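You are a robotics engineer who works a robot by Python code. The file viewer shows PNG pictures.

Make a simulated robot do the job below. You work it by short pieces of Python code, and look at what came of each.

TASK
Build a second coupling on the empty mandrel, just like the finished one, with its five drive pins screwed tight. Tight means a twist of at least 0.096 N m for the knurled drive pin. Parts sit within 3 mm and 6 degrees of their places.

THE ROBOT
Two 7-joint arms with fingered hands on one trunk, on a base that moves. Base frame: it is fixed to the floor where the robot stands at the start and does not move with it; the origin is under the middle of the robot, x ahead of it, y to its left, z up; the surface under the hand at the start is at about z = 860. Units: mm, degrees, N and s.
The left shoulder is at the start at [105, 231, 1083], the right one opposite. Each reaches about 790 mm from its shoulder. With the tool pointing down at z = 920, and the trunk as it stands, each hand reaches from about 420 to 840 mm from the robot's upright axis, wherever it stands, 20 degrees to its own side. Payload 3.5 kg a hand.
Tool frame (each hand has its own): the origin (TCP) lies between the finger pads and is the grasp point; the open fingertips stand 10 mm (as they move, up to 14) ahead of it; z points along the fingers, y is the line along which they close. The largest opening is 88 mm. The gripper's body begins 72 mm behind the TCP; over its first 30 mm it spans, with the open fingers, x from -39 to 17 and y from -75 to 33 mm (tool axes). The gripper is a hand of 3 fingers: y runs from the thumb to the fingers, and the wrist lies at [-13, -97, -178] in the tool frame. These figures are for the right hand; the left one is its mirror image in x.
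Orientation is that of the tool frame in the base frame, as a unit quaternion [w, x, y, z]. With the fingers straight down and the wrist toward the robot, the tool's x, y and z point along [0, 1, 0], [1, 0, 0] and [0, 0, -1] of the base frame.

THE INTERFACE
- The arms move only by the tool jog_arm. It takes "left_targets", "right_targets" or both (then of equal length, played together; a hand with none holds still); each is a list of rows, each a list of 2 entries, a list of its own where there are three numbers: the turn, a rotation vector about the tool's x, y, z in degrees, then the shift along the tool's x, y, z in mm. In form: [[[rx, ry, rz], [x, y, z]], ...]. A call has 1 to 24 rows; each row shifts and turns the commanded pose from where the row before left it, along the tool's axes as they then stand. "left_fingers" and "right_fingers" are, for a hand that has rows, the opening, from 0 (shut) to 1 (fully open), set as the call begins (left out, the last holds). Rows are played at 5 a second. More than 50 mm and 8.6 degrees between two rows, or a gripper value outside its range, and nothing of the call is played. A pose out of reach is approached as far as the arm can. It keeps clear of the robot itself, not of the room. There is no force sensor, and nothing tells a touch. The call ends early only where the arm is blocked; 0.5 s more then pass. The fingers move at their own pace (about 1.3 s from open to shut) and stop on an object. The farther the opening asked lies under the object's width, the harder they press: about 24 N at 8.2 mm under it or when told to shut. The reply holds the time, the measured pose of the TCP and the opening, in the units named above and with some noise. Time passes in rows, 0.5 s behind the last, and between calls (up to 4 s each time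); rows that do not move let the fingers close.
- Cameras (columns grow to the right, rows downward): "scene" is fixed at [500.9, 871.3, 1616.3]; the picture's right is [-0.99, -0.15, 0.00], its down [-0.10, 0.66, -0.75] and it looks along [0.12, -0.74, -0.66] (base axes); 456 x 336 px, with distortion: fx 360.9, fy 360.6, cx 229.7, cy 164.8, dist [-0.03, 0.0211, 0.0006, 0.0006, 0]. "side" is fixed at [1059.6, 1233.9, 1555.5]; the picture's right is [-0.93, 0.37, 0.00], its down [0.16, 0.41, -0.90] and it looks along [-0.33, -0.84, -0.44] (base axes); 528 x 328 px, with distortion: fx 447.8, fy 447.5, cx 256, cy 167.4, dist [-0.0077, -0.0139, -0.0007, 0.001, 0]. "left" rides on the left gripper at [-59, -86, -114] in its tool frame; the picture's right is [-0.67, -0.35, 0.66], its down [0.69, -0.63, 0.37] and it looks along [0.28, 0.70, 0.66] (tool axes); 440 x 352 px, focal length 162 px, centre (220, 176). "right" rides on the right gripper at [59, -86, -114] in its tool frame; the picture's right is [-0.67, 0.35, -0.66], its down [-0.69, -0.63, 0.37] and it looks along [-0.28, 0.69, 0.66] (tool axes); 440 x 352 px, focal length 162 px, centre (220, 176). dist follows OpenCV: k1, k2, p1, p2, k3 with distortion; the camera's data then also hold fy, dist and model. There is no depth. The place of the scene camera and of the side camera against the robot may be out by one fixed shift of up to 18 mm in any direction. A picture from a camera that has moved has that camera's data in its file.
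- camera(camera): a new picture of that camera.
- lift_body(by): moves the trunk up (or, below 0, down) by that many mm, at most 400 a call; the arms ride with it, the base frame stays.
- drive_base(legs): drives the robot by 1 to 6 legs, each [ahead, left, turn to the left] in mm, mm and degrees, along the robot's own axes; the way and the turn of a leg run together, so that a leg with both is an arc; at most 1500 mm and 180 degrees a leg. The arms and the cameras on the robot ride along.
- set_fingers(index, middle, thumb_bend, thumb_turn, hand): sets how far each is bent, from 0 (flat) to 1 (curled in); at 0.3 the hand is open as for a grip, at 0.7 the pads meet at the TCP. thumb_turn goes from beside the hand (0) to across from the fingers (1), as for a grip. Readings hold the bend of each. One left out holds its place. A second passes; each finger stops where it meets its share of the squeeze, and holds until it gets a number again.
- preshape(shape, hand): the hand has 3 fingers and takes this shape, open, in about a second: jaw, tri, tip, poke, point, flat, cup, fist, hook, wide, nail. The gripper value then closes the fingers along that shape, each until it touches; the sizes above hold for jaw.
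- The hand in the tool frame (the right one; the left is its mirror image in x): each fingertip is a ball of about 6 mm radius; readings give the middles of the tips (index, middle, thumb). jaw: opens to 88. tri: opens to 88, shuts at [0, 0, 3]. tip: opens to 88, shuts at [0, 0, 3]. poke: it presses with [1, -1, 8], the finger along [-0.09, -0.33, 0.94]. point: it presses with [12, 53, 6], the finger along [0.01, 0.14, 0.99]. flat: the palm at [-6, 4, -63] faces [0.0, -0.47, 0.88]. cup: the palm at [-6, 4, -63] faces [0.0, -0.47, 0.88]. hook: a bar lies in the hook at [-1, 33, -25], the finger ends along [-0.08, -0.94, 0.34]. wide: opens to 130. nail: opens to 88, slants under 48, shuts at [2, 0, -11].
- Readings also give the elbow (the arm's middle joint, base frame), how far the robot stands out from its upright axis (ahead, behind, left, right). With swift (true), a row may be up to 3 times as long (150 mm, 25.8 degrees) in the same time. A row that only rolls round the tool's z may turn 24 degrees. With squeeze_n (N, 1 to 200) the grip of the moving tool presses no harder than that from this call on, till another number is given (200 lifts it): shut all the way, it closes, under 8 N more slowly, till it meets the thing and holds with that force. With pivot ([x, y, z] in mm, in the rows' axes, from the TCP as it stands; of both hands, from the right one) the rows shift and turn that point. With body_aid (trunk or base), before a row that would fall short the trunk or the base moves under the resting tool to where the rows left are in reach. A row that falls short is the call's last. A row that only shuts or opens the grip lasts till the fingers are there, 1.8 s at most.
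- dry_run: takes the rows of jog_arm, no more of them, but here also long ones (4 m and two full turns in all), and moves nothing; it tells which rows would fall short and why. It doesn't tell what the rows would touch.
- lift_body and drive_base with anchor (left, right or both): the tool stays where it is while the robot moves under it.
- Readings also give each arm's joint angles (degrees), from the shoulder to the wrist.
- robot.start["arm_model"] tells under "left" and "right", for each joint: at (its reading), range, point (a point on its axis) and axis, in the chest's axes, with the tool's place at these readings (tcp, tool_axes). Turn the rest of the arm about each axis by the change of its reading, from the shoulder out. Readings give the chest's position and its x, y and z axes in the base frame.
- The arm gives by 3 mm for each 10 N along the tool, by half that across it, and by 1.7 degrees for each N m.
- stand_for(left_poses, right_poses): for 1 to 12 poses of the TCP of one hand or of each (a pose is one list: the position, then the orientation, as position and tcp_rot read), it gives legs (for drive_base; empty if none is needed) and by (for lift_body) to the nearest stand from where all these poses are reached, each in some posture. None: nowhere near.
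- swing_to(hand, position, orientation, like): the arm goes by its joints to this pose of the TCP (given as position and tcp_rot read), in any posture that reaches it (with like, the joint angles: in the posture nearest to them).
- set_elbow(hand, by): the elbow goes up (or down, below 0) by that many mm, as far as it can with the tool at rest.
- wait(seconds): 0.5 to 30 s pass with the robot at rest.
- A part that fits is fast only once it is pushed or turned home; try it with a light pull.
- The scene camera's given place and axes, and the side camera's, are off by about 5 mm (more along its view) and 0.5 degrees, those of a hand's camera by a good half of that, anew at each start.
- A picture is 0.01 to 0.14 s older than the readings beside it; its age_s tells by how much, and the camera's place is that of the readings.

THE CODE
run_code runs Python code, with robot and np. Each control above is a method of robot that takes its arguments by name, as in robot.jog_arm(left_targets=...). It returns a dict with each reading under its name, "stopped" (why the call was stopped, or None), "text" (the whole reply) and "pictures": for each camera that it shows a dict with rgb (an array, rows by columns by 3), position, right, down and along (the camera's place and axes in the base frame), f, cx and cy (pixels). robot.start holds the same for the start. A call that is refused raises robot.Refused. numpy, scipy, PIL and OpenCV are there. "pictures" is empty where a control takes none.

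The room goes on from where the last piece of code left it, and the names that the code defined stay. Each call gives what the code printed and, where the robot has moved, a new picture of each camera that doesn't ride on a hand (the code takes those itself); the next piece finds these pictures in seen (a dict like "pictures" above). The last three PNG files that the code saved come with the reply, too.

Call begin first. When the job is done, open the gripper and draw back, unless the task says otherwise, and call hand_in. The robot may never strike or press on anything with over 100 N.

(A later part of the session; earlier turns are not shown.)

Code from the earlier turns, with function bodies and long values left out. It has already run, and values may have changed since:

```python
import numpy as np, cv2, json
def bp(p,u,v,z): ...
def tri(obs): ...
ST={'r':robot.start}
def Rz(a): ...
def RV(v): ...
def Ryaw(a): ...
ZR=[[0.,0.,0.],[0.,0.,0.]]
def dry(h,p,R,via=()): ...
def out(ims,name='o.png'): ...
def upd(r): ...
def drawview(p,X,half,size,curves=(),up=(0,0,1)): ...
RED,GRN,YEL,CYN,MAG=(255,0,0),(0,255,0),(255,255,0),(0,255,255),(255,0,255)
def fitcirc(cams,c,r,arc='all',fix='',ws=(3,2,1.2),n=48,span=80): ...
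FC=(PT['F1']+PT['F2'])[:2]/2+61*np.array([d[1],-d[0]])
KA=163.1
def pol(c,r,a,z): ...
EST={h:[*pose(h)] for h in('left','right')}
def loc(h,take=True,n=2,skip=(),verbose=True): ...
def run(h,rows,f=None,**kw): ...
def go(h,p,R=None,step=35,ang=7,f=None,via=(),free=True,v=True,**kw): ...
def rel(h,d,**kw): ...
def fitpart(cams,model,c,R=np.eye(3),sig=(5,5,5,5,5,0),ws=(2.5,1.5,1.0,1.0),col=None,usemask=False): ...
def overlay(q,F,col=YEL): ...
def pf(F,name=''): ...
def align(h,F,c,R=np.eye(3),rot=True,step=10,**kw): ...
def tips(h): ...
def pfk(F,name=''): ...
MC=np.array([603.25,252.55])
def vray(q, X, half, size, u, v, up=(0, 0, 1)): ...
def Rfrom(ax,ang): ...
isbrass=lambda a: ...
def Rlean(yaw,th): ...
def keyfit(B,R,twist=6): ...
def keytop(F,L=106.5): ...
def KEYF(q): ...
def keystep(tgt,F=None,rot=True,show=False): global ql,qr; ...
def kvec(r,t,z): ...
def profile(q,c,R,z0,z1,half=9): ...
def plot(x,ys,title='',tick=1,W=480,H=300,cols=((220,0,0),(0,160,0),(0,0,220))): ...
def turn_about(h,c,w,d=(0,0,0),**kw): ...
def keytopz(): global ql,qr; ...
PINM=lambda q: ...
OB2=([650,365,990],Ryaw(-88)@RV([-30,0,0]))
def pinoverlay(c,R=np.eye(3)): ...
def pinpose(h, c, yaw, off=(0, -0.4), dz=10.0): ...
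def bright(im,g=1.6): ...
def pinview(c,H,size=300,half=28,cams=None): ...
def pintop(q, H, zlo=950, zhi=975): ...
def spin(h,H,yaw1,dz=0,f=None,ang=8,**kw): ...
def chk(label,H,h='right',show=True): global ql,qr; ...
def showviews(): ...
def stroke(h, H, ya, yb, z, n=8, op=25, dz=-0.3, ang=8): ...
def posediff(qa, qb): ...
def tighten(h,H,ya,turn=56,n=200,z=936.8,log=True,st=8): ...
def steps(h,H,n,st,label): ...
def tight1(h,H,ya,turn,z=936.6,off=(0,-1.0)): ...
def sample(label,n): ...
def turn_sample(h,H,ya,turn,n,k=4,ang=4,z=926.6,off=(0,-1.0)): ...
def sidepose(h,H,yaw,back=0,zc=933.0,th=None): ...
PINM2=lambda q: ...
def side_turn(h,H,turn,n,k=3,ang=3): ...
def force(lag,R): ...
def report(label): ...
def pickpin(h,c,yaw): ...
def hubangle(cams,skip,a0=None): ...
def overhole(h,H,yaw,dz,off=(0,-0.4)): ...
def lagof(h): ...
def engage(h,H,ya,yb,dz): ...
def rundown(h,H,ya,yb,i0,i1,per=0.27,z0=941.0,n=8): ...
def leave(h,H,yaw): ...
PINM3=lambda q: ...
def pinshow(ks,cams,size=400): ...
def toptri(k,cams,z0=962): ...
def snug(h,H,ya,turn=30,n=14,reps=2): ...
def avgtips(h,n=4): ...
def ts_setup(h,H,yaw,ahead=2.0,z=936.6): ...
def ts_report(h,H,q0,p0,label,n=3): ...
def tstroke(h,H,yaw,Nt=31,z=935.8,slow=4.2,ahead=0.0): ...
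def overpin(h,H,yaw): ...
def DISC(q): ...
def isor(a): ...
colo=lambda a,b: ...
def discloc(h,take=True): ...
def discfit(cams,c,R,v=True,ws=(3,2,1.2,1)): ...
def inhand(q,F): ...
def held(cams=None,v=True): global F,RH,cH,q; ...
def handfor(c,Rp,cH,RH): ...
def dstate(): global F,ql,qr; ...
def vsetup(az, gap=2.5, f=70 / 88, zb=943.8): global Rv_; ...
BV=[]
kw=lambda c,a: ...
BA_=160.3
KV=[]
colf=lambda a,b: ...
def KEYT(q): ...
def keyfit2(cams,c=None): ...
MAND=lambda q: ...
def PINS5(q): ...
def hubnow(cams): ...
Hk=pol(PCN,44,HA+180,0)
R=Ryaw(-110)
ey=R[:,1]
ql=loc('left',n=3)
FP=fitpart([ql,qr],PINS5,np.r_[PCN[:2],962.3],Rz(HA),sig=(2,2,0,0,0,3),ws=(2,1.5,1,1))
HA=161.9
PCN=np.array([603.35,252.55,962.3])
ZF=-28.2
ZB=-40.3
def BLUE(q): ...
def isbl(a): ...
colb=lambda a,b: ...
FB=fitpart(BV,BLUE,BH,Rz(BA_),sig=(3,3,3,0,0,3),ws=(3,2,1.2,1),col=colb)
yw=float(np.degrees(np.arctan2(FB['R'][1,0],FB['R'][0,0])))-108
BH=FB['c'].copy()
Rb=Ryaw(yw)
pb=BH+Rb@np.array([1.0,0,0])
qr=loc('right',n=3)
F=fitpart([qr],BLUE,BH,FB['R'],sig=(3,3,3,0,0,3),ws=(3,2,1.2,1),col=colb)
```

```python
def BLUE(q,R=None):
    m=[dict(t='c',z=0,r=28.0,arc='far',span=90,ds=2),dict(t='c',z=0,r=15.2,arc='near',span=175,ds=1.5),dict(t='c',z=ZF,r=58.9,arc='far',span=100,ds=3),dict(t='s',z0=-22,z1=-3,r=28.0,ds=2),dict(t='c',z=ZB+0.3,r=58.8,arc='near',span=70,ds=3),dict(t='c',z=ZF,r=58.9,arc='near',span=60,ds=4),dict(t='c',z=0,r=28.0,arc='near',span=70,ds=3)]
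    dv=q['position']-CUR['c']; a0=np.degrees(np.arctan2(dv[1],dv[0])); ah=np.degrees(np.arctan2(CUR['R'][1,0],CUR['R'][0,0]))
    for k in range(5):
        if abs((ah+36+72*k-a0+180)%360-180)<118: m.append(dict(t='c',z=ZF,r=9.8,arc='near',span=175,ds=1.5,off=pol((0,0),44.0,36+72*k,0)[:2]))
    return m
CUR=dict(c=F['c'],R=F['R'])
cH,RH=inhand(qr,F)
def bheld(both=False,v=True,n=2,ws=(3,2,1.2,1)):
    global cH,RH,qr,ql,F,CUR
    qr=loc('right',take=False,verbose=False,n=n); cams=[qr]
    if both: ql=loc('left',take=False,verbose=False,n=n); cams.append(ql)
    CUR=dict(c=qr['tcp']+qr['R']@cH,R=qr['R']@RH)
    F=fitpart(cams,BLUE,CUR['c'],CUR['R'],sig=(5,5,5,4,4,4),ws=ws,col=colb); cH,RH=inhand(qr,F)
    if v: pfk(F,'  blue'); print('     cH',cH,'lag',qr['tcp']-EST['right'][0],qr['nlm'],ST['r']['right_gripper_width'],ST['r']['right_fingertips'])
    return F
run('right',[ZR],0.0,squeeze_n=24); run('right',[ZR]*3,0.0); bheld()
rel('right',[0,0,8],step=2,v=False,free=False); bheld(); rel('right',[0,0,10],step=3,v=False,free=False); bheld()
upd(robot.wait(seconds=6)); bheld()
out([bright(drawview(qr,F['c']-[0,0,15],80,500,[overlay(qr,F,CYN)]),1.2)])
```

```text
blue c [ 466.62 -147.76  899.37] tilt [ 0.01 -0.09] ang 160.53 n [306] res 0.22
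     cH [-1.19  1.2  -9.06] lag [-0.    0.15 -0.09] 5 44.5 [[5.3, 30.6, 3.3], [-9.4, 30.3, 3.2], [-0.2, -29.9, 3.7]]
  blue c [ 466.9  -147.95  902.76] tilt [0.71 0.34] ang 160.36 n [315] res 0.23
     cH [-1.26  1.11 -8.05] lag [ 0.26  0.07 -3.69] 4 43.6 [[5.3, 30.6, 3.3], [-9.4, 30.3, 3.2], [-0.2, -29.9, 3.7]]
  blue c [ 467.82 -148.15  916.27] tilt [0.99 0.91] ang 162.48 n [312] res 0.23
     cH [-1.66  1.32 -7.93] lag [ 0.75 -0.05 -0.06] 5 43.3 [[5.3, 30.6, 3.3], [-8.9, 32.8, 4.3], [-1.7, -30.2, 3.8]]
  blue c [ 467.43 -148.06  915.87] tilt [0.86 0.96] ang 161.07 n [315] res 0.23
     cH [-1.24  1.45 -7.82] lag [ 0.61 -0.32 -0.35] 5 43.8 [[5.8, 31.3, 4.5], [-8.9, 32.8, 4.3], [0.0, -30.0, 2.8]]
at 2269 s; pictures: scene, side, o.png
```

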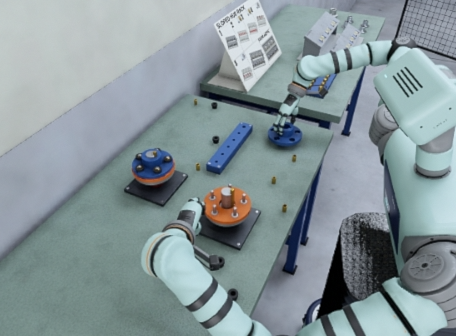

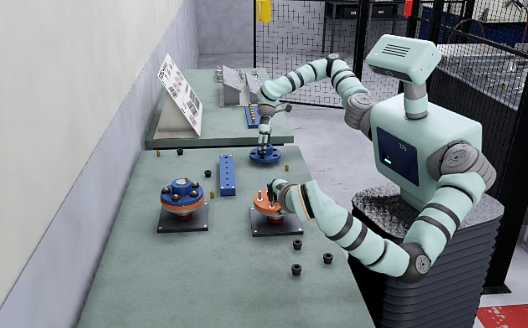

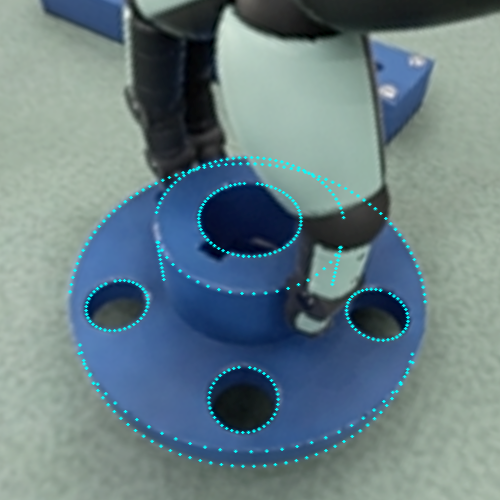

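```python
TA=162.6
go('right',*handfor([480,-120,975],Rz(161),cH,RH),step=12,v=False); bheld()
go('right',*handfor([560,100,1045],Rz(TA),cH,RH),step=18,v=False); bheld()
go('right',*handfor(np.r_[MC,1048],Rz(TA),cH,RH),step=14,v=False); loc('right'); bheld(True,n=3)
print(ST['r']['right_joint angles'])
out([[bright(drawview(q_,np.r_[MC,1005],85,520,[overlay(q_,F,CYN)]),1.2) for q_ in (qr,ql)]])
```

```text
blue c [ 481.24 -120.16  975.05] tilt [0.51 0.46] ang 160.94 n [313] res 0.2
     cH [-1.24  1.42 -7.69] lag [ 1.17  0.03 -0.34] 5 43.8 [[5.8, 31.3, 4.5], [-8.9, 32.8, 4.3], [0.0, -29.7, 2.6]]
  blue c [ 560.32  100.16 1044.36] tilt [-0.18 -0.2 ] ang 163.16 n [316] res 0.24
     cH [-1.44  1.3  -6.71] lag [0.09 0.03 0.32] 2 43.8 [[5.4, 31.0, 4.2], [-8.0, 32.2, 3.7], [-0.6, -29.5, 3.3]]
  loc right M2 M3 M4 F2 d [ 0.11 -0.05 -0.32] res 0.13 sd [0.24 0.25 0.35] tcp [ 601.4   252.36 1040.91] -EST [ 0.22  0.02 -0.54]
  blue c [ 603.81  252.45 1046.61] tilt [0.73 1.43] ang 161.53 n [313, 269] res 0.26
     cH [-2.04  1.46 -5.66] lag [ 0.02  0.   -0.12] 4 43.8 [[3.5, 31.7, 3.7], [-9.9, 32.6, 3.9], [0.1, -29.2, 2.1]]
[122.2, 58.8, -80.2, 104.5, 118.8, -67.1, 40.1]
at 2277 s; pictures: scene, side, o.png
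```

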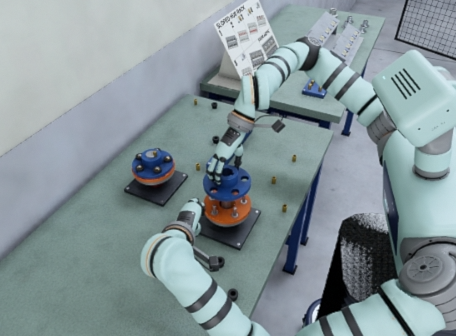

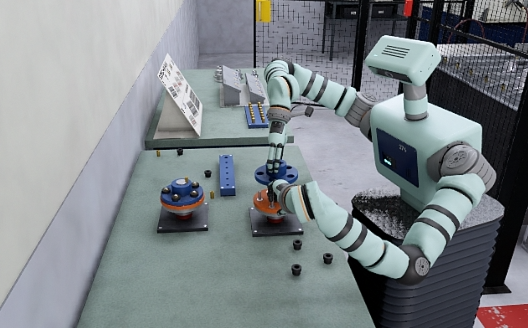

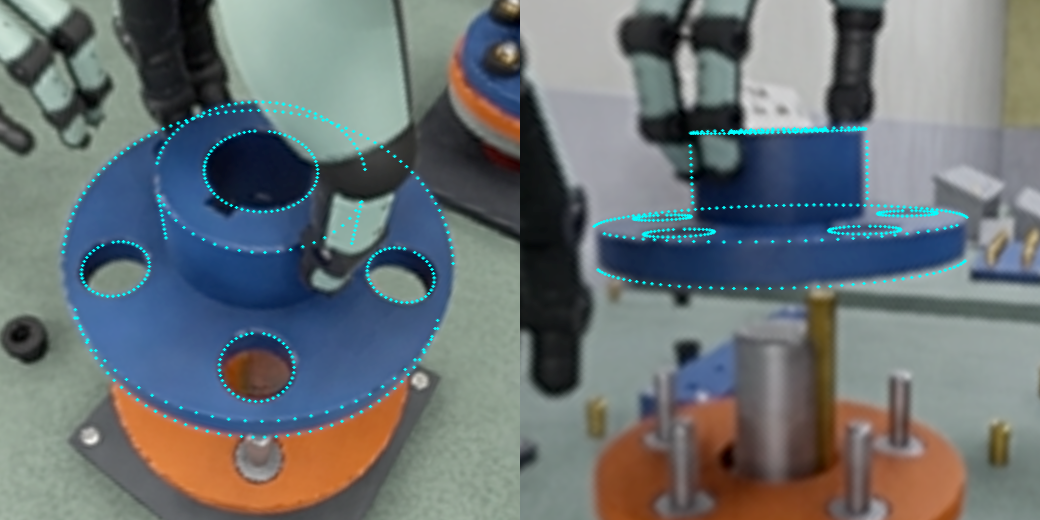

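```python
def bot(F): return F['c']+F['R']@np.array([0,0,ZB])
def rep(): 
    b=bot(F); d=Rz(-KA)@(b-np.r_[MC,0]); kw_=Rz(-KA)@(b+F['R']@np.array([17,0,0])-np.r_[MC,0]); print('     bottom rel (key axes)',d.round(2),'keyway lateral %.2f'%kw_[1]); return d,kw_[1]
TA=163.0
go('right',*handfor(pol(MC,0.9,KA,1037.5),Rz(TA),cH,RH),step=5,v=False,free=False); bheld(True); d,kl=rep()
if abs(kl)>0.35 or abs(d[0]-0.9)>0.6:
    align('right',F,pol(MC,0.9,KA,1036.5),Rz(TA),v=False); bheld(True); d,kl=rep()
z0=bot(F)[2]
rel('right',[0,0,990-z0],step=2.5,v=False,free=False); bheld(True); d,kl=rep()
out([[bright(drawview(q_,np.r_[MC,1005],85,520,[overlay(q_,F,CYN)]),1.2) for q_ in (qr,ql)]])
```

```text
blue c [ 602.79  252.88 1037.63] tilt [0.79 0.79] ang 163.51 n [313, 356] res 0.29
     cH [-2.53  1.38 -5.44] lag [0.01 0.41 0.34] 4 43.3 [[3.5, 31.7, 3.7], [-9.9, 32.6, 3.9], [0.1, -29.2, 2.1]]
     bottom rel (key axes) [  1.23  -0.55 997.34] keyway lateral -0.43
  blue c [ 602.34  253.43 1036.53] tilt [0.22 0.52] ang 163.13 n [315, 342] res 0.28
     cH [-2.62  1.35 -5.65] lag [-0.06  1.09  0.13] 4 43.3 [[3.5, 31.7, 3.7], [-9.9, 32.6, 3.9], [0.1, -29.2, 2.1]]
     bottom rel (key axes) [  1.53  -0.62 996.23] keyway lateral -0.61
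  blue c [ 602.72  253.36 1030.14] tilt [-0.01  0.37] ang 164.04 n [317, 335] res 0.27
     cH [-2.74  1.32 -5.76] lag [ 0.24  1.1  -0.14] 4 43.3 [[4.5, 31.5, 4.1], [-9.9, 32.6, 3.9], [-1.4, -29.5, 2.1]]
     bottom rel (key axes) [  0.99  -0.54 989.84] keyway lateral -0.26
at 2280 s; pictures: scene, side, o.png
```

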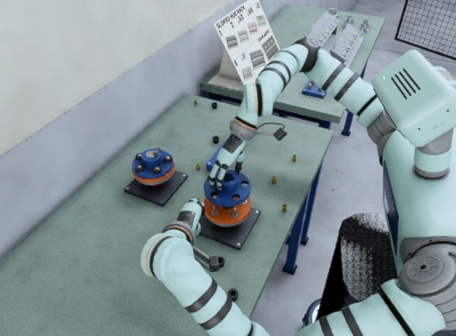

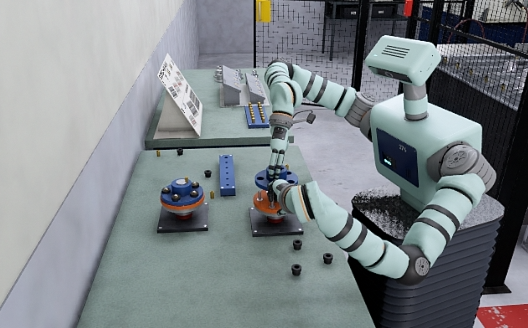

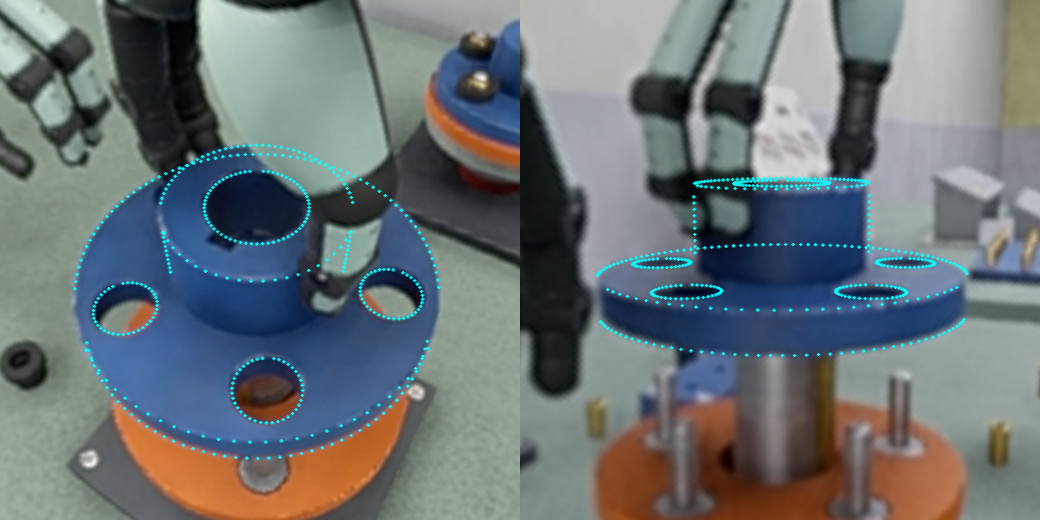

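```python
align('right',F,pol(MC,0.1,KA,1024.3),Rz(TA),v=False,step=3); bheld(True); d,kl=rep()
if np.abs(d[:2]).max()>0.5:
    align('right',F,pol(MC,0.0,KA,1023.5),Rz(TA),v=False,step=3); bheld(True); d,kl=rep()
for i in range(3):
    rel('right',[0,0,-2.5],v=False,free=False); bheld(True,n=1); d,kl=rep()
    if qr['tcp'][2]-EST['right'][0][2]>1.5: break
out([[bright(drawview(q_,np.r_[MC,995],85,520,[overlay(q_,F,CYN)]),1.2) for q_ in (qr,ql)]])
```

```text
blue c [ 602.67  252.02 1025.08] tilt [1.06 1.36] ang 163.85 n [318, 334] res 0.28
     cH [-3.12  1.3  -6.13] lag [-0.52  0.77  0.26] 4 43.6 [[4.5, 31.5, 4.1], [-9.9, 32.6, 3.9], [-1.4, -29.5, 2.1]]
     bottom rel (key axes) [  1.54   0.24 984.8 ] keyway lateral 0.46
  blue c [ 603.    252.7  1022.69] tilt [-0.39 -0.32] ang 162.24 n [309, 339] res 0.29
     cH [-2.75  1.41 -5.99] lag [-0.53  0.63 -0.41] 4 43.6 [[5.3, 31.6, 4.3], [-8.6, 32.2, 4.2], [-1.4, -29.5, 2.1]]
     bottom rel (key axes) [ -0.02   0.12 982.39] keyway lateral -0.13
  blue c [ 603.23  252.32 1020.28] tilt [-0.49 -0.4 ] ang 162.11 n [324, 356] res 0.27
     cH [-2.33  1.54 -5.69] lag [-0.08 -0.07  0.03] 4 43.6 [[5.3, 31.6, 4.3], [-8.6, 32.2, 4.2], [-0.5, -29.6, 2.7]]
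     bottom rel (key axes) [ -0.41   0.47 979.99] keyway lateral 0.18
  blue c [ 603.11  252.73 1017.14] tilt [-0.54 -0.65] ang 162.24 n [320, 349] res 0.28
     cH [-2.38  1.34 -5.87] lag [-0.09  0.51 -0.8 ] 4 43.6 [[5.3, 31.6, 4.3], [-8.6, 32.2, 4.2], [0.1, -30.2, 2.1]]
     bottom rel (key axes) [ -0.36   0.1  976.84] keyway lateral -0.16
  blue c [ 603.28  252.61 1015.59] tilt [-0.5  -0.66] ang 162.03 n [317, 363] res 0.29
     cH [-2.62  1.35 -5.77] lag [-0.13  0.52  0.22] 4 43.6 [[5.3, 31.6, 4.3], [-8.6, 32.2, 4.2], [-0.2, -28.9, 1.8]]
     bottom rel (key axes) [ -0.56   0.14 975.29] keyway lateral -0.18
at 2283 s; pictures: scene, side, o.png
```

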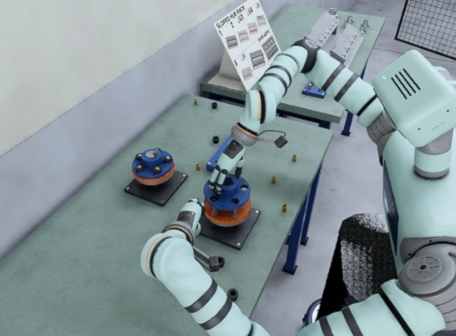

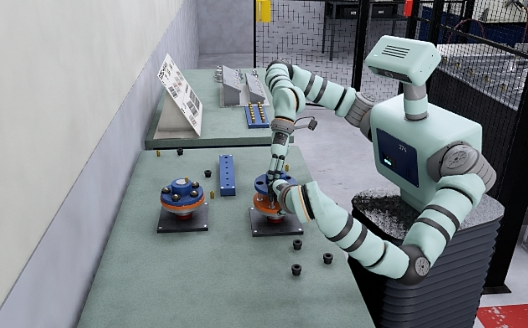

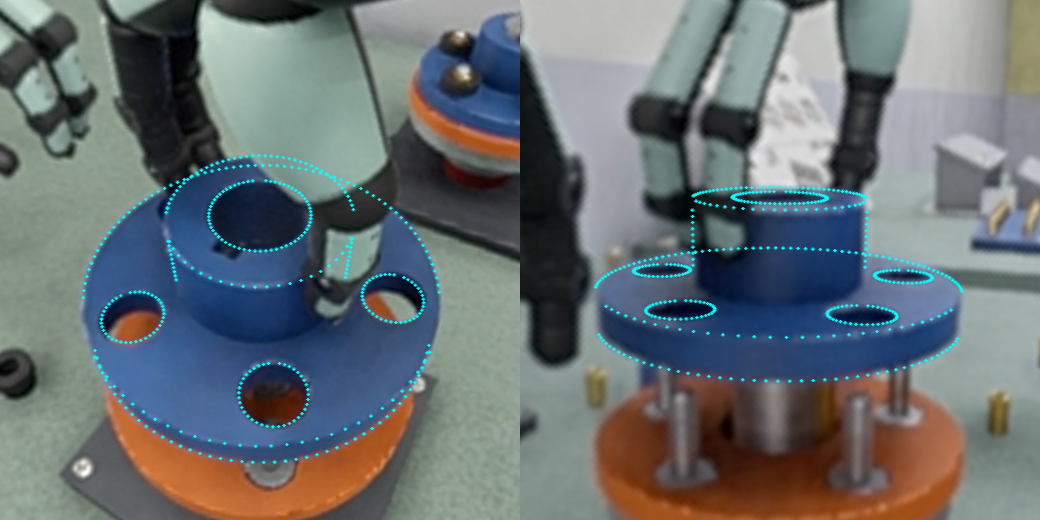

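```python
turn_about('right',bot(F),[0.3,0.4,0])
for st in (5,6,7,8,6):
    rel('right',[0,0,-st],step=3,v=False,free=False); bheld(True,n=1,v=False); lag=qr['tcp']-EST['right'][0]; pfk(F,'blue'); print('      bottom',bot(F).round(2),'lag',lag.round(1),'cH',cH.round(1))
    if lag[2]>2.0: break
out([[bright(drawview(q_,np.r_[MC,965],85,520,[overlay(q_,F,CYN)]),1.2) for q_ in (qr,ql)]])
```

```text
blue c [ 603.1   252.72 1010.  ] tilt [-0.56 -0.15] ang 161.58 n [316, 353] res 0.29
      bottom [603.21 252.32 969.7 ] lag [-0.2  0.5 -0.3] cH [-2.1  1.3 -5.7]
blue c [ 603.69  252.11 1003.73] tilt [-0.01  0.1 ] ang 161.6 n [312, 356] res 0.29
      bottom [603.62 252.1  963.43] lag [ 0.4  0.2 -0.2] cH [-2.2  1.2 -5.4]
blue c [603.72 252.28 997.18] tilt [-0.03  0.13] ang 161.67 n [299, 364] res 0.28
      bottom [603.63 252.26 956.88] lag [0.4 0.1 0.6] cH [-2.1  1.3 -5. ]
blue c [603.46 252.12 987.45] tilt [ 0.2  -0.02] ang 161.86 n [291, 318] res 0.27
      bottom [603.47 252.26 947.15] lag [ 0.1  0.2 -1. ] cH [-2.3  1.2 -4.9]
blue c [603.53 252.39 981.65] tilt [-0.06 -0.18] ang 162.0 n [282, 315] res 0.27
      bottom [603.66 252.35 941.35] lag [ 0.1  0.2 -0.3] cH [-2.1  1.5 -4.4]
at 2288 s; pictures: scene, side, o.png
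```

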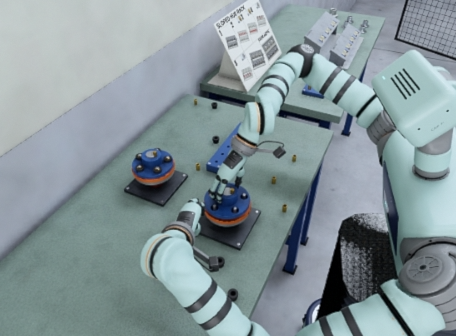

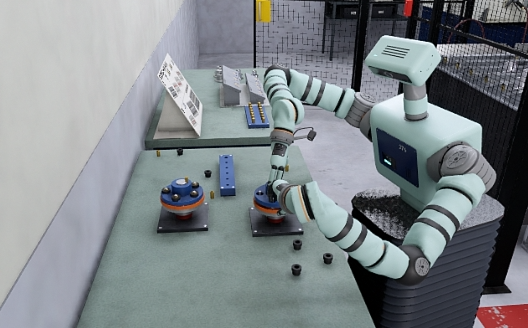

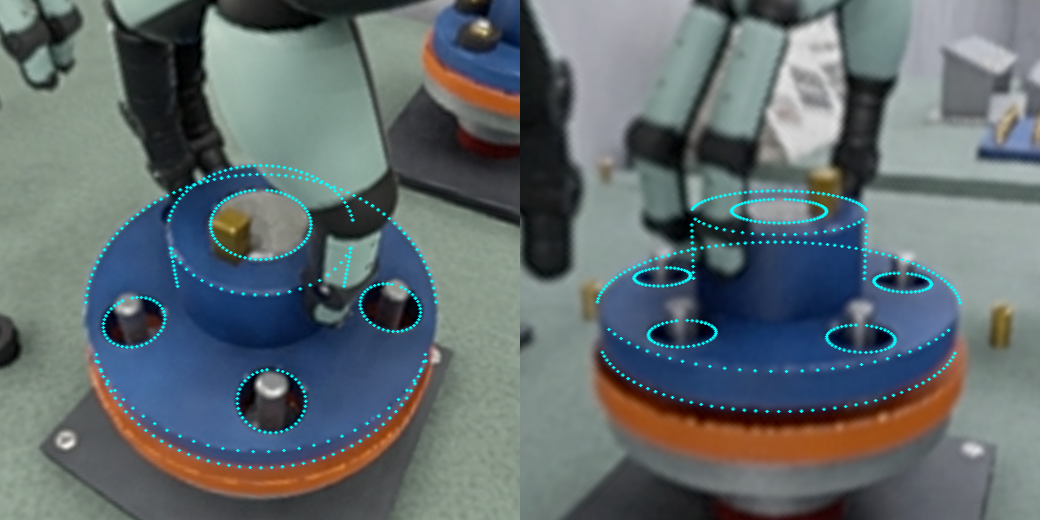

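```python
rel('right',[0,0,-4],step=2,v=False,free=False); bheld(True,n=1)
rel('right',[0,0,-3],step=1.5,v=False,free=False); bheld(True,n=1)
run('right',[ZR]*4,68/88); tips('right')
rel('right',[0,0,50],step=10,v=False)
qr=loc('right',n=4); ql=loc('left',n=4); q1=qr
go('right',[590,150,1010],Ryaw(52),via=[([600,230,1030],None)],v=False); q2=loc('right',n=4)
CUR=dict(c=np.r_[MC,977.3],R=Rz(162)); FBL=fitpart([q1,ql,q2],BLUE,CUR['c'],CUR['R'],sig=(5,5,5,4,4,4),ws=(3,2,1.2,1),col=colb); pfk(FBL,'blue')
def PINS5(q): return [dict(t='s',z0=-12,z1=-2.5,r=3.72,off=pol((0,0),44.0,36+72*k,0)[:2],ds=1.0) for k in range(5)]
FP=fitpart([q1,ql,q2],PINS5,np.r_[PCN[:2],962.3],Rz(HA),sig=(2,2,0,0,0,3),ws=(2,1.5,1,1)); pfk(FP,'pins')
out([[bright(drawview(q_,np.r_[MC,955],80,440,[overlay(q_,FP,RED)]),1.2) for q_ in (q1,ql,q2)]])
```

```text
blue c [603.74 252.65 977.52] tilt [-0.28 -0.03] ang 161.77 n [250, 285] res 0.28
     cH [-1.86  1.68 -4.39] lag [ 0.35  0.15 -0.4 ] 3 43.4 [[5.3, 31.6, 4.3], [-8.6, 32.2, 4.2], [0.5, -30.1, 3.2]]
  blue c [603.94 252.16 977.1 ] tilt [0.28 0.03] ang 162.65 n [264, 303] res 0.29
     cH [-3.83  1.25 -2.6 ] lag [-0.88  1.3   3.76] 3 38.5 [[5.6, 27.4, 3.0], [-9.3, 30.1, 2.9], [-0.6, -26.6, 1.6]]
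   right jaw 66.8 [0.4, 0.39, 0.39, 0.98] [[4.7, 39.1, 2.7], [-9.7, 39.4, 3.1], [0.4, -41.0, 1.7]]
  loc right M2 M3 M4 F2 d [ 1.76 -1.22 -0.31] res 0.15 sd [0.21 0.23 0.33] tcp [ 600.8   252.56 1019.77] -EST [-0.44  0.57 -0.6 ]
  loc left M1 M3 M4 F2 d [-0.72 -1.29  0.17] res 0.22 sd [0.24 0.35 0.36] tcp [650.24 364.61 989.49] -EST [-0.32  0.11 -0.45]
  loc right M2 M3 M4 K1 K2 d [-0.25  0.29 -1.64] res 0.09 sd [0.23 0.23 0.25] tcp [ 590.78  150.48 1010.25] -EST [0.71 0.24 0.14]
blue c [603.39 252.52 977.22] tilt [-0.13  0.1 ] ang 162.15 n [288, 334, 353] res 0.26
pins c [602.9 253.1 962.3] tilt [-0.  0.] ang 163.0 n [64, 77, 78] res 0.28
at 2294 s; pictures: scene, side, o.png
```

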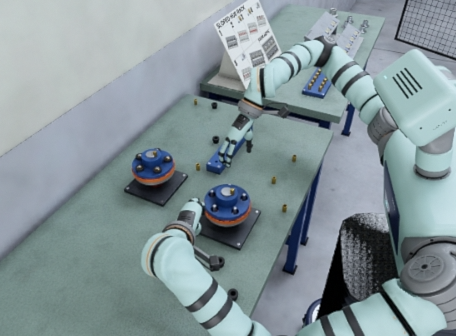

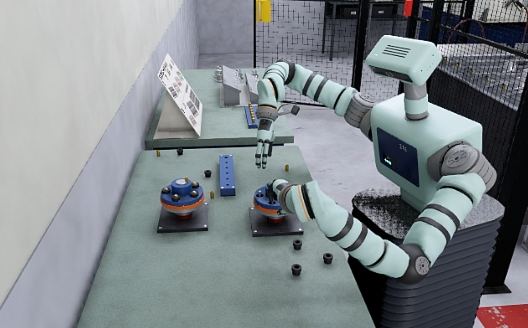

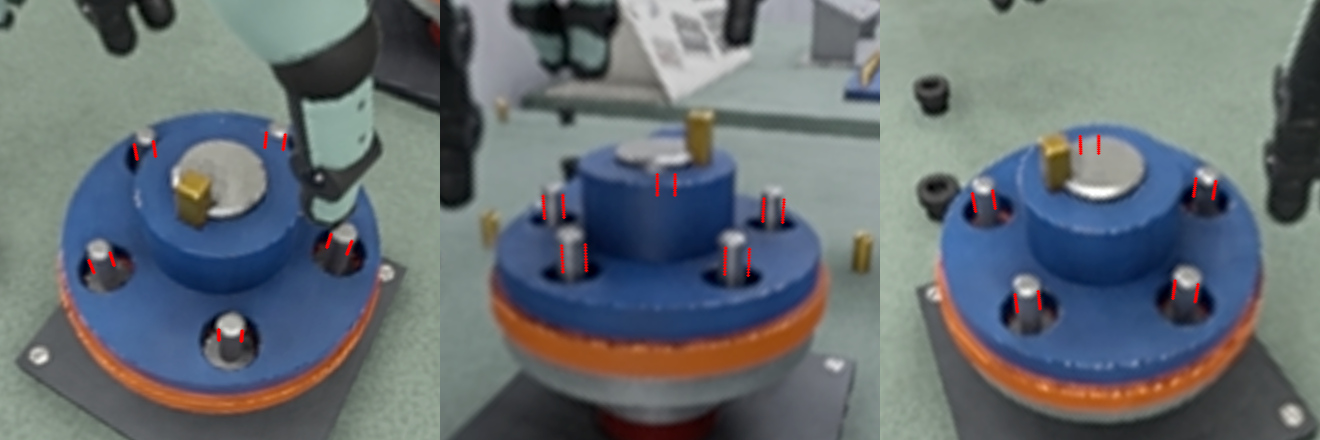

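```python
FV=[]
for p,yw in (([770,110,1010],10),([800,120,1020],35)):
    d=dry('right',np.array(p,float),Ryaw(yw))
    if d.startswith('every'): go('right',p,Ryaw(yw),v=False,f=1.0); FV.append(loc('right',n=6))
    else: print(d[:200])
go('right',[640,40,1030],Ryaw(30),v=False)
for p,R in (([800,215,1010],Ryaw(-70)@RV([-15,0,0])),([850,250,975],Ryaw(-85)@RV([-30,0,0]))):
    d=dry('left',np.array(p,float),R,via=[(np.array([740,330,1020.]),R)] if len(FV)<3 else [])
    if d.startswith('every'): go('left',p,R,v=False,via=[([740,330,1020],R)] if len(FV)<3 else []); FV.append(loc('left',n=6))
    else: print(d[:200])
out([[bright(drawview(q_,np.r_[FC,960],72,560,[]),1.35) for q_ in FV[:2]],[bright(drawview(q_,np.r_[FC,960],72,560,[]),1.35) for q_ in (FV*2)[2:4]]])
```

```text
loc right F1 F2 K1 K2 d [ 0.25  0.19 -1.24] res 0.2 sd [0.2  0.23 0.32] tcp [ 768.97  108.34 1010.23] -EST [-0.58 -0.86  0.26]
  loc right F1 F2 K1 d [ 1.09  0.41 -0.23] res 0.11 sd [0.21 0.24 0.33] tcp [ 800.55  120.47 1020.28] -EST [0.55 0.47 0.28]
left hand would fall short: row 2 (row 2: the arm is stretched; short by 14.0 mm and 0.0 degrees; the last pose is in reach with the trunk moved by -50.0 mm; with body_aid the robot looks for a place 
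left hand would fall short: row 2 (row 2: the arm is stretched; short by 90.0 mm and 0.0 degrees; no clear posture reaches the last pose from here; it does with the base 100.0 mm ahead and 0.0 to the
at 2300 s; pictures: scene, side, o.png
```

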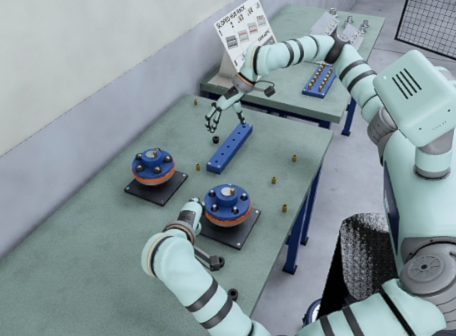

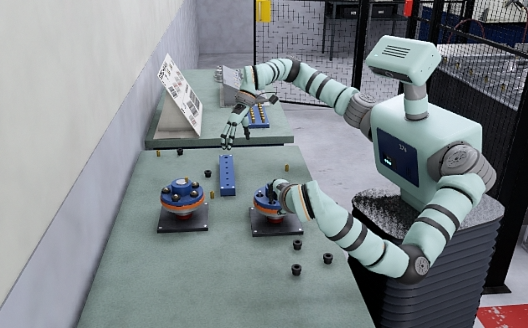

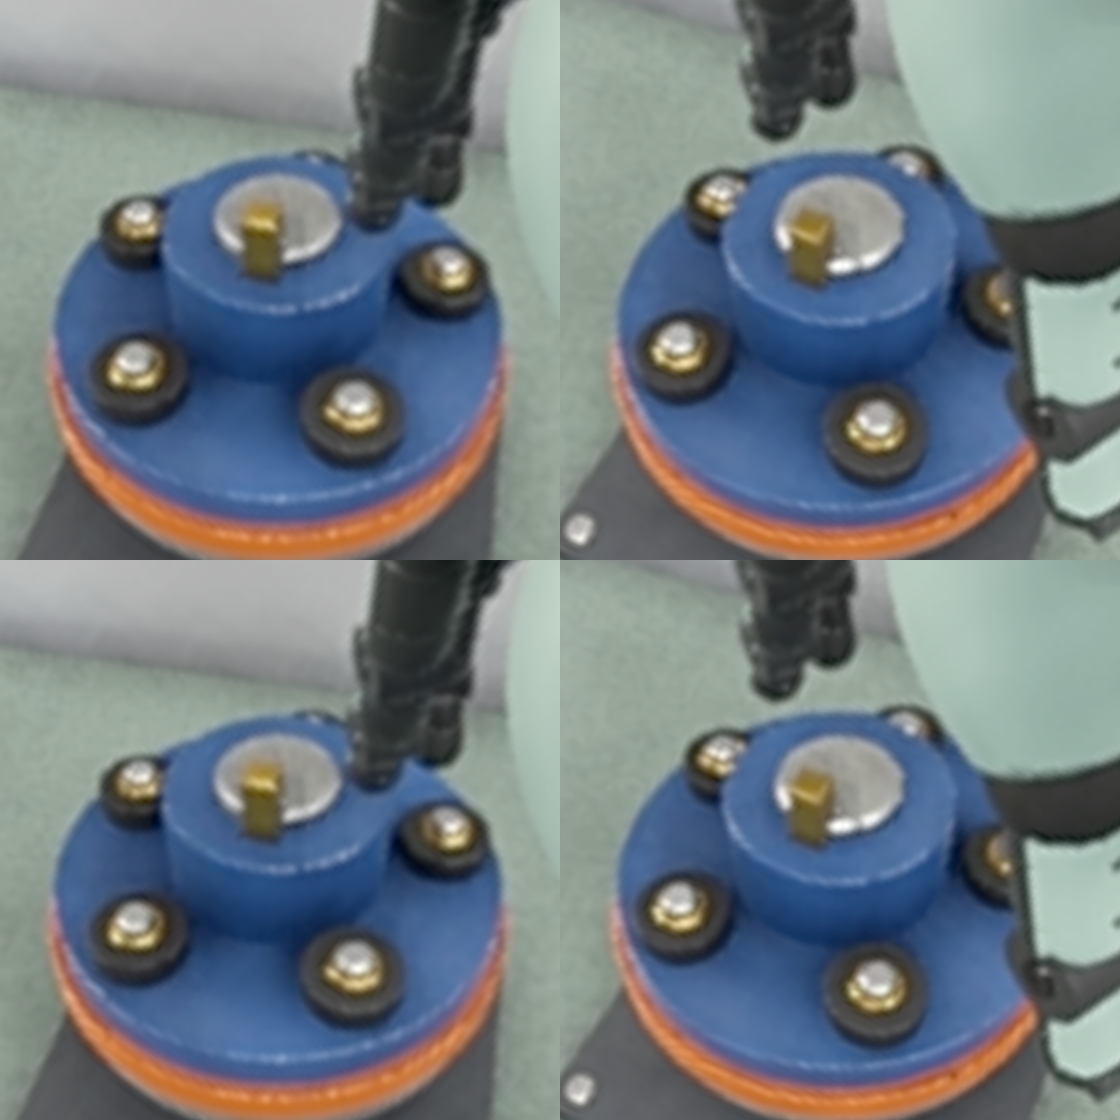

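```python
BUSH={'A':(600,378),'B':(648,470),'C':(556,464),'D':(702,-92),'E':(750,-305)}; SLV={'A':(457,186),'B':(493,77),'C':(434,-35),'D':(731,55),'E':(830,-325)}
RVW=[];LVW=[]
upd(robot.preshape(shape='tri',hand='right'))
for p,R in (([715,-40,935],Ryaw(20)),([745,20,925],Ryaw(50)@RV([-15,0,0])),([560,40,930],Ryaw(60)@RV([-15,0,0])),([520,70,930],Ryaw(10))):
    d=dry('right',np.array(p,float),R)
    if d.startswith('every'): go('right',p,R,v=False,f=0.5); RVW.append(loc('right',n=5))
    else: print(d[:200])
for p,R in (([640,420,930],Ryaw(-60)),([640,370,915],Ryaw(-90)@RV([-25,0,0]))):
    d=dry('left',np.array(p,float),R)
    if d.startswith('every'): go('left',p,R,v=False,f=0.5,via=[([660,400,980],R)] if not LVW else []); LVW.append(loc('left',n=5))
    else: print(d[:200])
V=lambda q,c:bright(drawview(q,np.r_[c,870],22,300,[(np.array([[*c,860],[*c,878]]),RED)]),1.6)
out([[V(LVW[0],BUSH['A']),V(LVW[1],BUSH['A']),V(LVW[0],BUSH['C']),V(RVW[0],BUSH['D'])],[V(RVW[0],SLV['D']),V(RVW[1],SLV['D']),V(RVW[2],SLV['B']),V(RVW[3],SLV['B'])]])
```

```text
loc right F1 F2 K1 K2 d [0.18 0.31 0.21] res 0.3 sd [0.23 0.22 0.46] tcp [712.45 -41.81 936.36] -EST [-1.85 -0.9   1.29]
  loc right M1 M2 F1 F2 K1 K2 d [ 1.46 -1.   -0.34] res 0.23 sd [0.14 0.2  0.29] tcp [747.    21.58 924.14] -EST [ 1.3   1.02 -0.79]
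  loc right M2 M3 M4 d [ 0.66 -0.91 -1.25] res 0.09 sd [0.36 0.48 0.38] tcp [560.31  40.2  928.76] -EST [ 0.27 -0.12 -1.14]
  loc right M2 M3 M4 F1 K3 K4 d [ 0.37  0.28 -1.19] res 0.16 sd [0.12 0.21 0.16] tcp [519.84  71.12 928.67] -EST [-0.16  1.12 -1.33]
  loc left M1 M3 M4 F2 d [-0.93 -0.9   0.05] res 0.19 sd [0.22 0.3  0.37] tcp [640.21 419.11 929.38] -EST [ 0.17 -0.96 -0.62]
  loc left M1 M3 M4 d [-0.59 -1.13  0.75] res 0.08 sd [0.18 0.38 0.27] tcp [639.04 370.24 915.28] -EST [-0.96  0.24  0.28]
at 2312 s; pictures: scene, side, o.png
```

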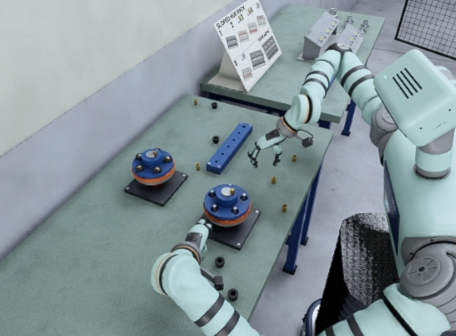

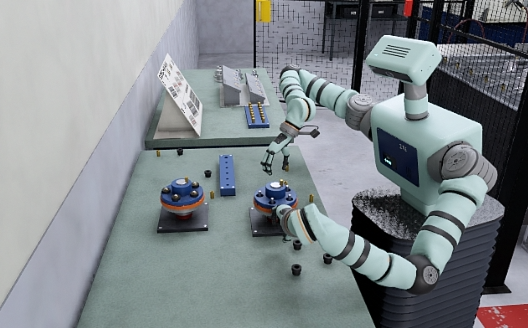

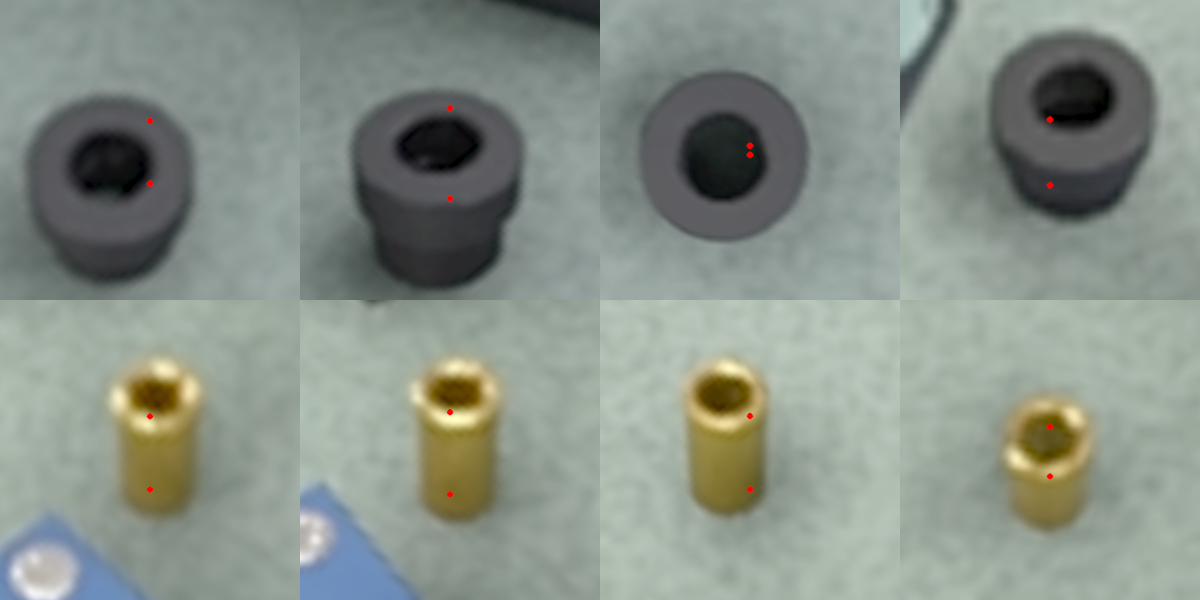

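```python
def topguess(q,c,half,size,px,py,z):
    o,d=vray(q,np.r_[c,870],half,size,px,py)[:2] if False else (None,None)
r1=vray(LVW[0],np.r_[BUSH['A'],870],22,300,110,165); r2=vray(LVW[1],np.r_[BUSH['A'],870],22,300,138,145)
XA,e=tri([r1,r2]); print(XA,e)
uv=vray(LVW[0],np.r_[BUSH['C'],870],22,300,123,157); XC=bp(*uv,879); print(XC)
print('C flange',fitcirc([LVW[0]],XC,11.5,'all',fix='z'),'bore',fitcirc([LVW[0]],XC,6,'all',fix='z'))
XA=bp(*r1,879); print('A',fitcirc(LVW,XA,11.5,'far',span=110),fitcirc(LVW,XA,6,'all'))
XB_,e=tri([vray(RVW[2],np.r_[SLV['B'],870],22,300,125,95),vray(RVW[3],np.r_[SLV['B'],870],22,300,148,138)]); print('sleeve B top',XB_,e)
XD_,e=tri([vray(RVW[0],np.r_[SLV['D'],870],22,300,156,96),vray(RVW[1],np.r_[SLV['D'],870],22,300,156,93)]); print('sleeve D top',XD_,e)
for r in (5.5,5.75,6.0):
  for Lh in (21,22,23):
    M=lambda q:[dict(t='s',z0=-Lh+2,z1=-2.5,r=r,ds=1),dict(t='c',z=-Lh+0.2,r=r-0.1,arc='near',span=70,ds=1),dict(t='c',z=-0.3,r=r-0.1,arc='far',span=70,ds=1)]
    F_=fitpart(RVW[2:],M,np.r_[XB_[:2],860+Lh],sig=(3,3,2,0,0,0),ws=(2.5,1.5,1)); print(r,Lh,F_['c'],F_['res'],end=' | ')
  print()
for r in (9.3,9.6):
  for Lh,zf in ((18,6),(19,7),(20,8),(18,7)):
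    M=lambda q:[dict(t='s',z0=-Lh+1.5,z1=-zf-5,r=r,ds=1),dict(t='s',z0=-zf+1,z1=-1,r=11.6,ds=1),dict(t='c',z=-Lh+0.2,r=r-0.1,arc='near',span=70,ds=1),dict(t='c',z=-0.2,r=11.5,arc='far',span=80,ds=1),dict(t='c',z=0,r=6.1,arc='near',span=175,ds=1)]
    F_=fitpart(LVW,M,np.r_[XA[:2],860+Lh],sig=(3,3,2,0,0,0),ws=(2.5,1.5,1)); print(r,Lh,zf,F_['c'],F_['res'],end=' | ')
  print()
```

```text
[599.93 388.08 879.88] [0.15, 0.15]
[555.32 468.01 879.  ]
C flange (array([555.55, 467.98, 879.  ,  11.95]), 0.1, 51) bore (array([555.39, 467.99, 879.  ,   6.07]), 0.12, 51)
A (array([599.94, 388.29, 879.92,  11.76]), 0.07, 63) (array([599.86, 388.2 , 880.2 ,   5.61]), 0.12, 100)
sleeve B top [490.01  78.8  881.79] [0.02, 0.02]
sleeve D top [732.5   54.93 880.76] [0.13, 0.13]
5.5 21 [490.04  78.83 880.18] 0.19 | 5.5 22 [490.06  78.8  881.33] 0.17 | 5.5 23 [490.01  78.75 880.14] 0.21 | 
5.75 21 [490.1   78.77 880.82] 0.14 | 5.75 22 [490.06  78.75 879.96] 0.18 | 5.75 23 [490.05  78.79 879.56] 0.13 | 
6.0 21 [490.24  78.69 881.41] 0.19 | 6.0 22 [490.29  78.38 880.5 ] 0.32 | 6.0 23 [490.19  78.88 882.92] 0.24 | 
9.3 18 6 [599.88 388.5  880.52] 0.2 | 9.3 19 7 [600.   388.3  880.34] 0.17 | 9.3 20 8 [600.15 387.86 880.14] 0.18 | 9.3 18 7 [599.88 388.49 880.52] 0.2 | 
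9.6 18 6 [599.98 388.32 880.37] 0.18 | 9.6 19 7 [600.12 388.   880.14] 0.16 | 9.6 20 8 [600.21 387.61 879.95] 0.21 | 9.6 18 7 [599.98 388.33 880.38] 0.18 |
at 2312 s; pictures: none, as the robot has not moved
```

```python
LS=21.5; RS_=5.7
def SLM(q): return [dict(t='s',z0=-LS+2,z1=-2.5,r=RS_,ds=0.8),dict(t='c',z=-LS+0.2,r=RS_-0.1,arc='near',span=70,ds=0.8),dict(t='c',z=-0.3,r=RS_-0.1,arc='far',span=70,ds=0.8)]
def BUM(q): return [dict(t='s',z0=-18.5,z1=-13,r=9.4,ds=1),dict(t='s',z0=-7,z1=-1,r=11.8,ds=1),dict(t='c',z=-19.8,r=9.3,arc='near',span=70,ds=1),dict(t='c',z=-0.2,r=11.75,arc='far',span=80,ds=1),dict(t='c',z=0,r=5.9,arc='near',span=175,ds=1)]
go('left',*OB2,via=[([660,380,990],None)],f=0.1,v=False); loc('left')
def pick_small(h,c,ztop,model,yaw,op,n,depth=3.6,off=(0,-0.8),via=(),R=None):
    c=np.r_[c[:2],ztop]; R=Ryaw(yaw) if R is None else R; o=R@np.array([off[0],off[1],0])
    go(h,c-o+[0,0,45],R,f=op/88,via=via,v=False); q=loc(h,n=3,verbose=False)
    F=fitpart([q],model,c,sig=(6,6,0,0,0,0),ws=(6,4,2.5,1.5,1)); c=F['c']; pf(F,'  far'); qa,Fa=q,F
    go(h,c-o+[0,0,14],R,step=12,v=False); q=loc(h,n=3,verbose=False)
    F=fitpart([q],model,c,sig=(3,3,0,0,0,0),ws=(3,2,1.2,1)); pf(F,'  near'); print('   nlm',q['nlm'],'tcp-EST',q['tcp']-EST[h][0])
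    return qa,Fa,q,F
qa,Fa,q,F=pick_small('right',(490.05,78.8),881.5,SLM,36,24,5,via=[([510,75,945],Ryaw(30))])
tips('right')
out([bright(drawview(q_,F_['c']-[0,0,8],25,400,[overlay(q_,F_,CYN)]),1.3) for q_,F_ in ((qa,Fa),(q,F))])
```

```text
loc left M1 M3 M4 d [ 0.41 -0.17  0.2 ] res 0.17 sd [0.23 0.37 0.37] tcp [649.75 363.9  990.27] -EST [-0.6  -1.07 -0.01]
  far c [490.35  78.91 881.5 ] rot [0. 0. 0.] n [61] res 0.16
  near c [490.65  78.4  881.5 ] rot [0. 0. 0.] n [51] res 0.22
   nlm 4 tcp-EST [-0.16 -0.05 -0.13]
   right tri 23.7 [0.59, 0.59, 0.59, 1.0] [[6.7, 16.5, 5.1], [-7.9, 18.5, 3.2], [0.8, -18.8, 1.7]]
at 2316 s; pictures: scene, side, o.png
```

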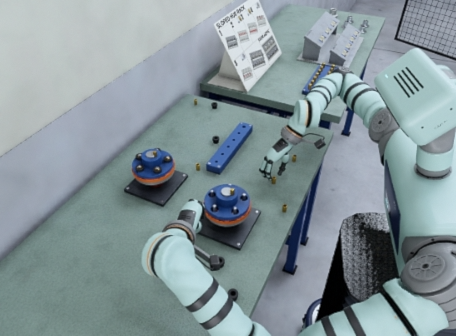

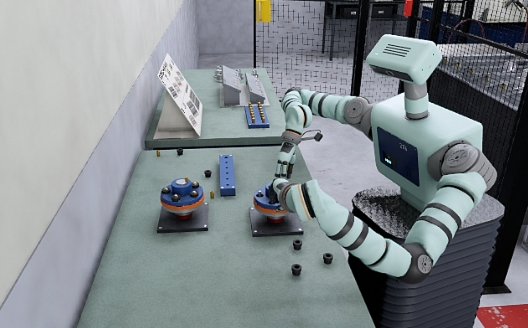

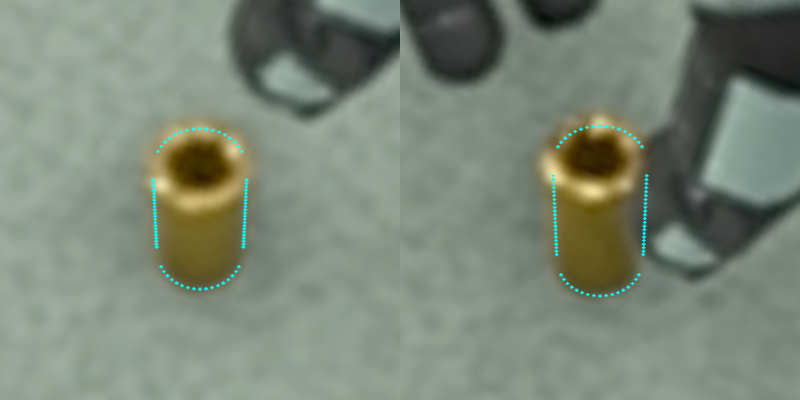

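```python
def grab(h,c,yaw,n,depth,off=(0,-0.4),R=None):
    R=Ryaw(yaw) if R is None else R; p=np.array(c,float)-R@np.array([off[0],off[1],0])+[0,0,3-depth]
    go(h,p+[0,0,4],R,step=6,v=False); loc(h,verbose=False)
    go(h,p,R,v=False); q=loc(h,verbose=False)
    if np.abs(q['tcp']-p).max()>0.7 and q['nlm']>1: go(h,p,R,v=False); q=loc(h,verbose=False)
    print('  at',q['tcp']-p,q['nlm'])
    run(h,[ZR],0.0,squeeze_n=n); run(h,[ZR]*4,0.0); tips(h); q=loc(h,take=False,verbose=False)
    cH=q['R'].T@(np.array(c,float)-q['tcp']); RH=q['R'].T
    rel(h,[0,0,10],step=3,v=False); rel(h,[0,0,30],step=10,v=False); tips(h)
    return cH,RH
cH,RH=grab('right',Fa['c'],36,5,5.0); print(cH)
go('right',[570,230,1015],Ryaw(36),via=[([510,120,1000],Ryaw(36))],step=25,v=False); loc('right',verbose=False)
HOLE=[pol(PCN,44.0,162.0+36+72*k,962.3) for k in range(5)]; H=HOLE[4]
go('right',H+[0,0,45],Ryaw(36),step=15,v=False); qr=loc('right',n=4); ql=loc('left',n=4)
c0=qr['tcp']+qr['R']@cH
F=fitpart([qr,ql],SLM,c0,sig=(2,2,1,6,6,0),ws=(2.5,1.5,1),col=lambda a,b:isbrass(a)|isbrass(b)); pfk(F,'sleeve'); print(inhand(qr,F)[0]); tips('right')
out([[bright(drawview(q_,c0-[0,0,8],25,400,[overlay(q_,F,CYN)]),1.3) for q_ in (qr,ql)]+[bright(drawview(ql,c0-[0,0,30],60,400,[]),1.3)]])
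```

```text
at [ 1.04  1.18 -0.4 ] 3
   right tri 3.9 [0.7, 0.68, 0.67, 1.0] [[6.8, 4.9, 2.6], [-6.9, 8.4, 3.2], [-0.4, -10.1, 3.1]]
   right tri 3.9 [0.7, 0.68, 0.67, 1.0] [[8.1, 5.6, 3.0], [-6.9, 8.4, 3.2], [1.0, -9.7, 2.2]]
[ 0.26 -1.64 -2.06]
  loc right M3 M4 F2 K1 d [ 0.95 -0.97 -1.48] res 0.16 sd [0.21 0.22 0.36] tcp [ 578.14  287.59 1007.38] -EST [ 0.65 -0.56  0.08]
  loc left M1 M3 M4 d [-0.19  0.55 -0.35] res 0.1 sd [0.23 0.36 0.35] tcp [650.25 364.53 990.22] -EST [ 0.44  0.4  -0.05]
sleeve c [ 577.18  286.5  1010.37] tilt [-3.9  -0.18] ang 0.01 n [36, 32] res 0.15
[-0.33 -1.41 -2.99]
   right tri 4.8 [0.7, 0.68, 0.66, 1.0] [[6.1, 5.2, 4.2], [-6.9, 8.4, 3.2], [-0.3, -10.1, 2.5]]
at 2326 s; pictures: scene, side, o.png
```

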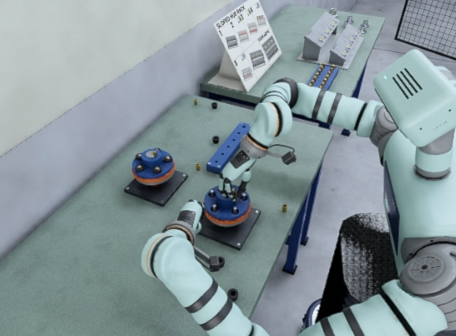

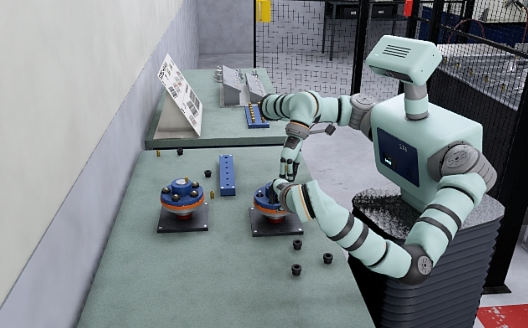

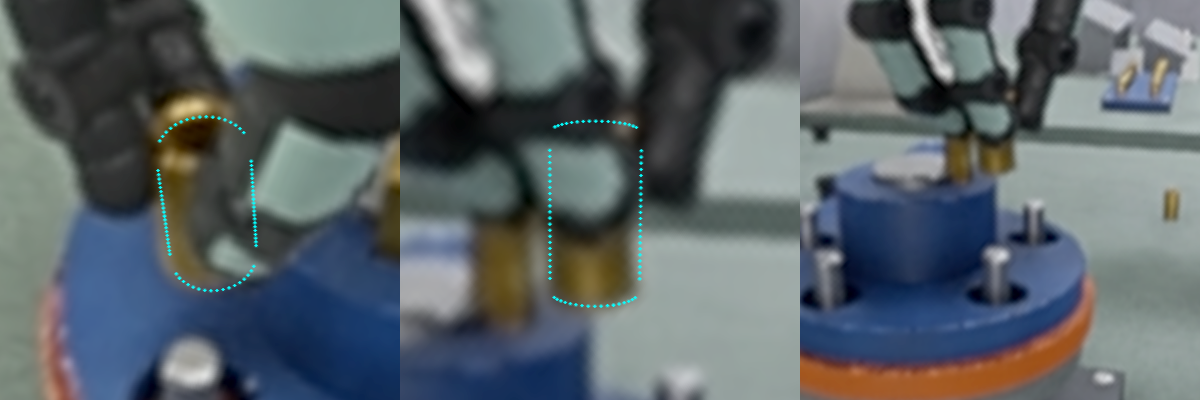

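```python
G0=Ryaw(0)
def tohand(q,qh):
    # camera q expressed in a z-up frame fixed to the holding hand (origin TCP)
    M=G0@qh['R'].T; r=dict(q); r['position']=M@(q['position']-qh['tcp'])
    for k in ('right','down','along'): r[k]=M@np.array(q[k])
    return r
def handviews(h,p,yaws,n=4):
    o='left' if h=='right' else 'right'; V=[]
    for yw in yaws:
        go(h,p,Ryaw(yw),v=False,ang=8); qh=loc(h,n=2,verbose=False); qo=loc(o,n=n,verbose=False,take=False); V.append(tohand(qo,qh))
    qh=loc(h,n=n,verbose=False,take=False); own=tohand(qh,qh); own['own']=True
    return V,own
PV=np.array([575,305,1000.])
V,own=handviews('right',PV,(85,-5,36))
X0=np.array([-1.4,0,-8])
out([bright(drawview(q_,X0,22,330,[(np.array([X0+[0,0,10.5],X0-[0,0,11]]),RED)]),1.3) for q_ in V+[own]])
```

```text
at 2333 s; pictures: scene, side, o.png
```

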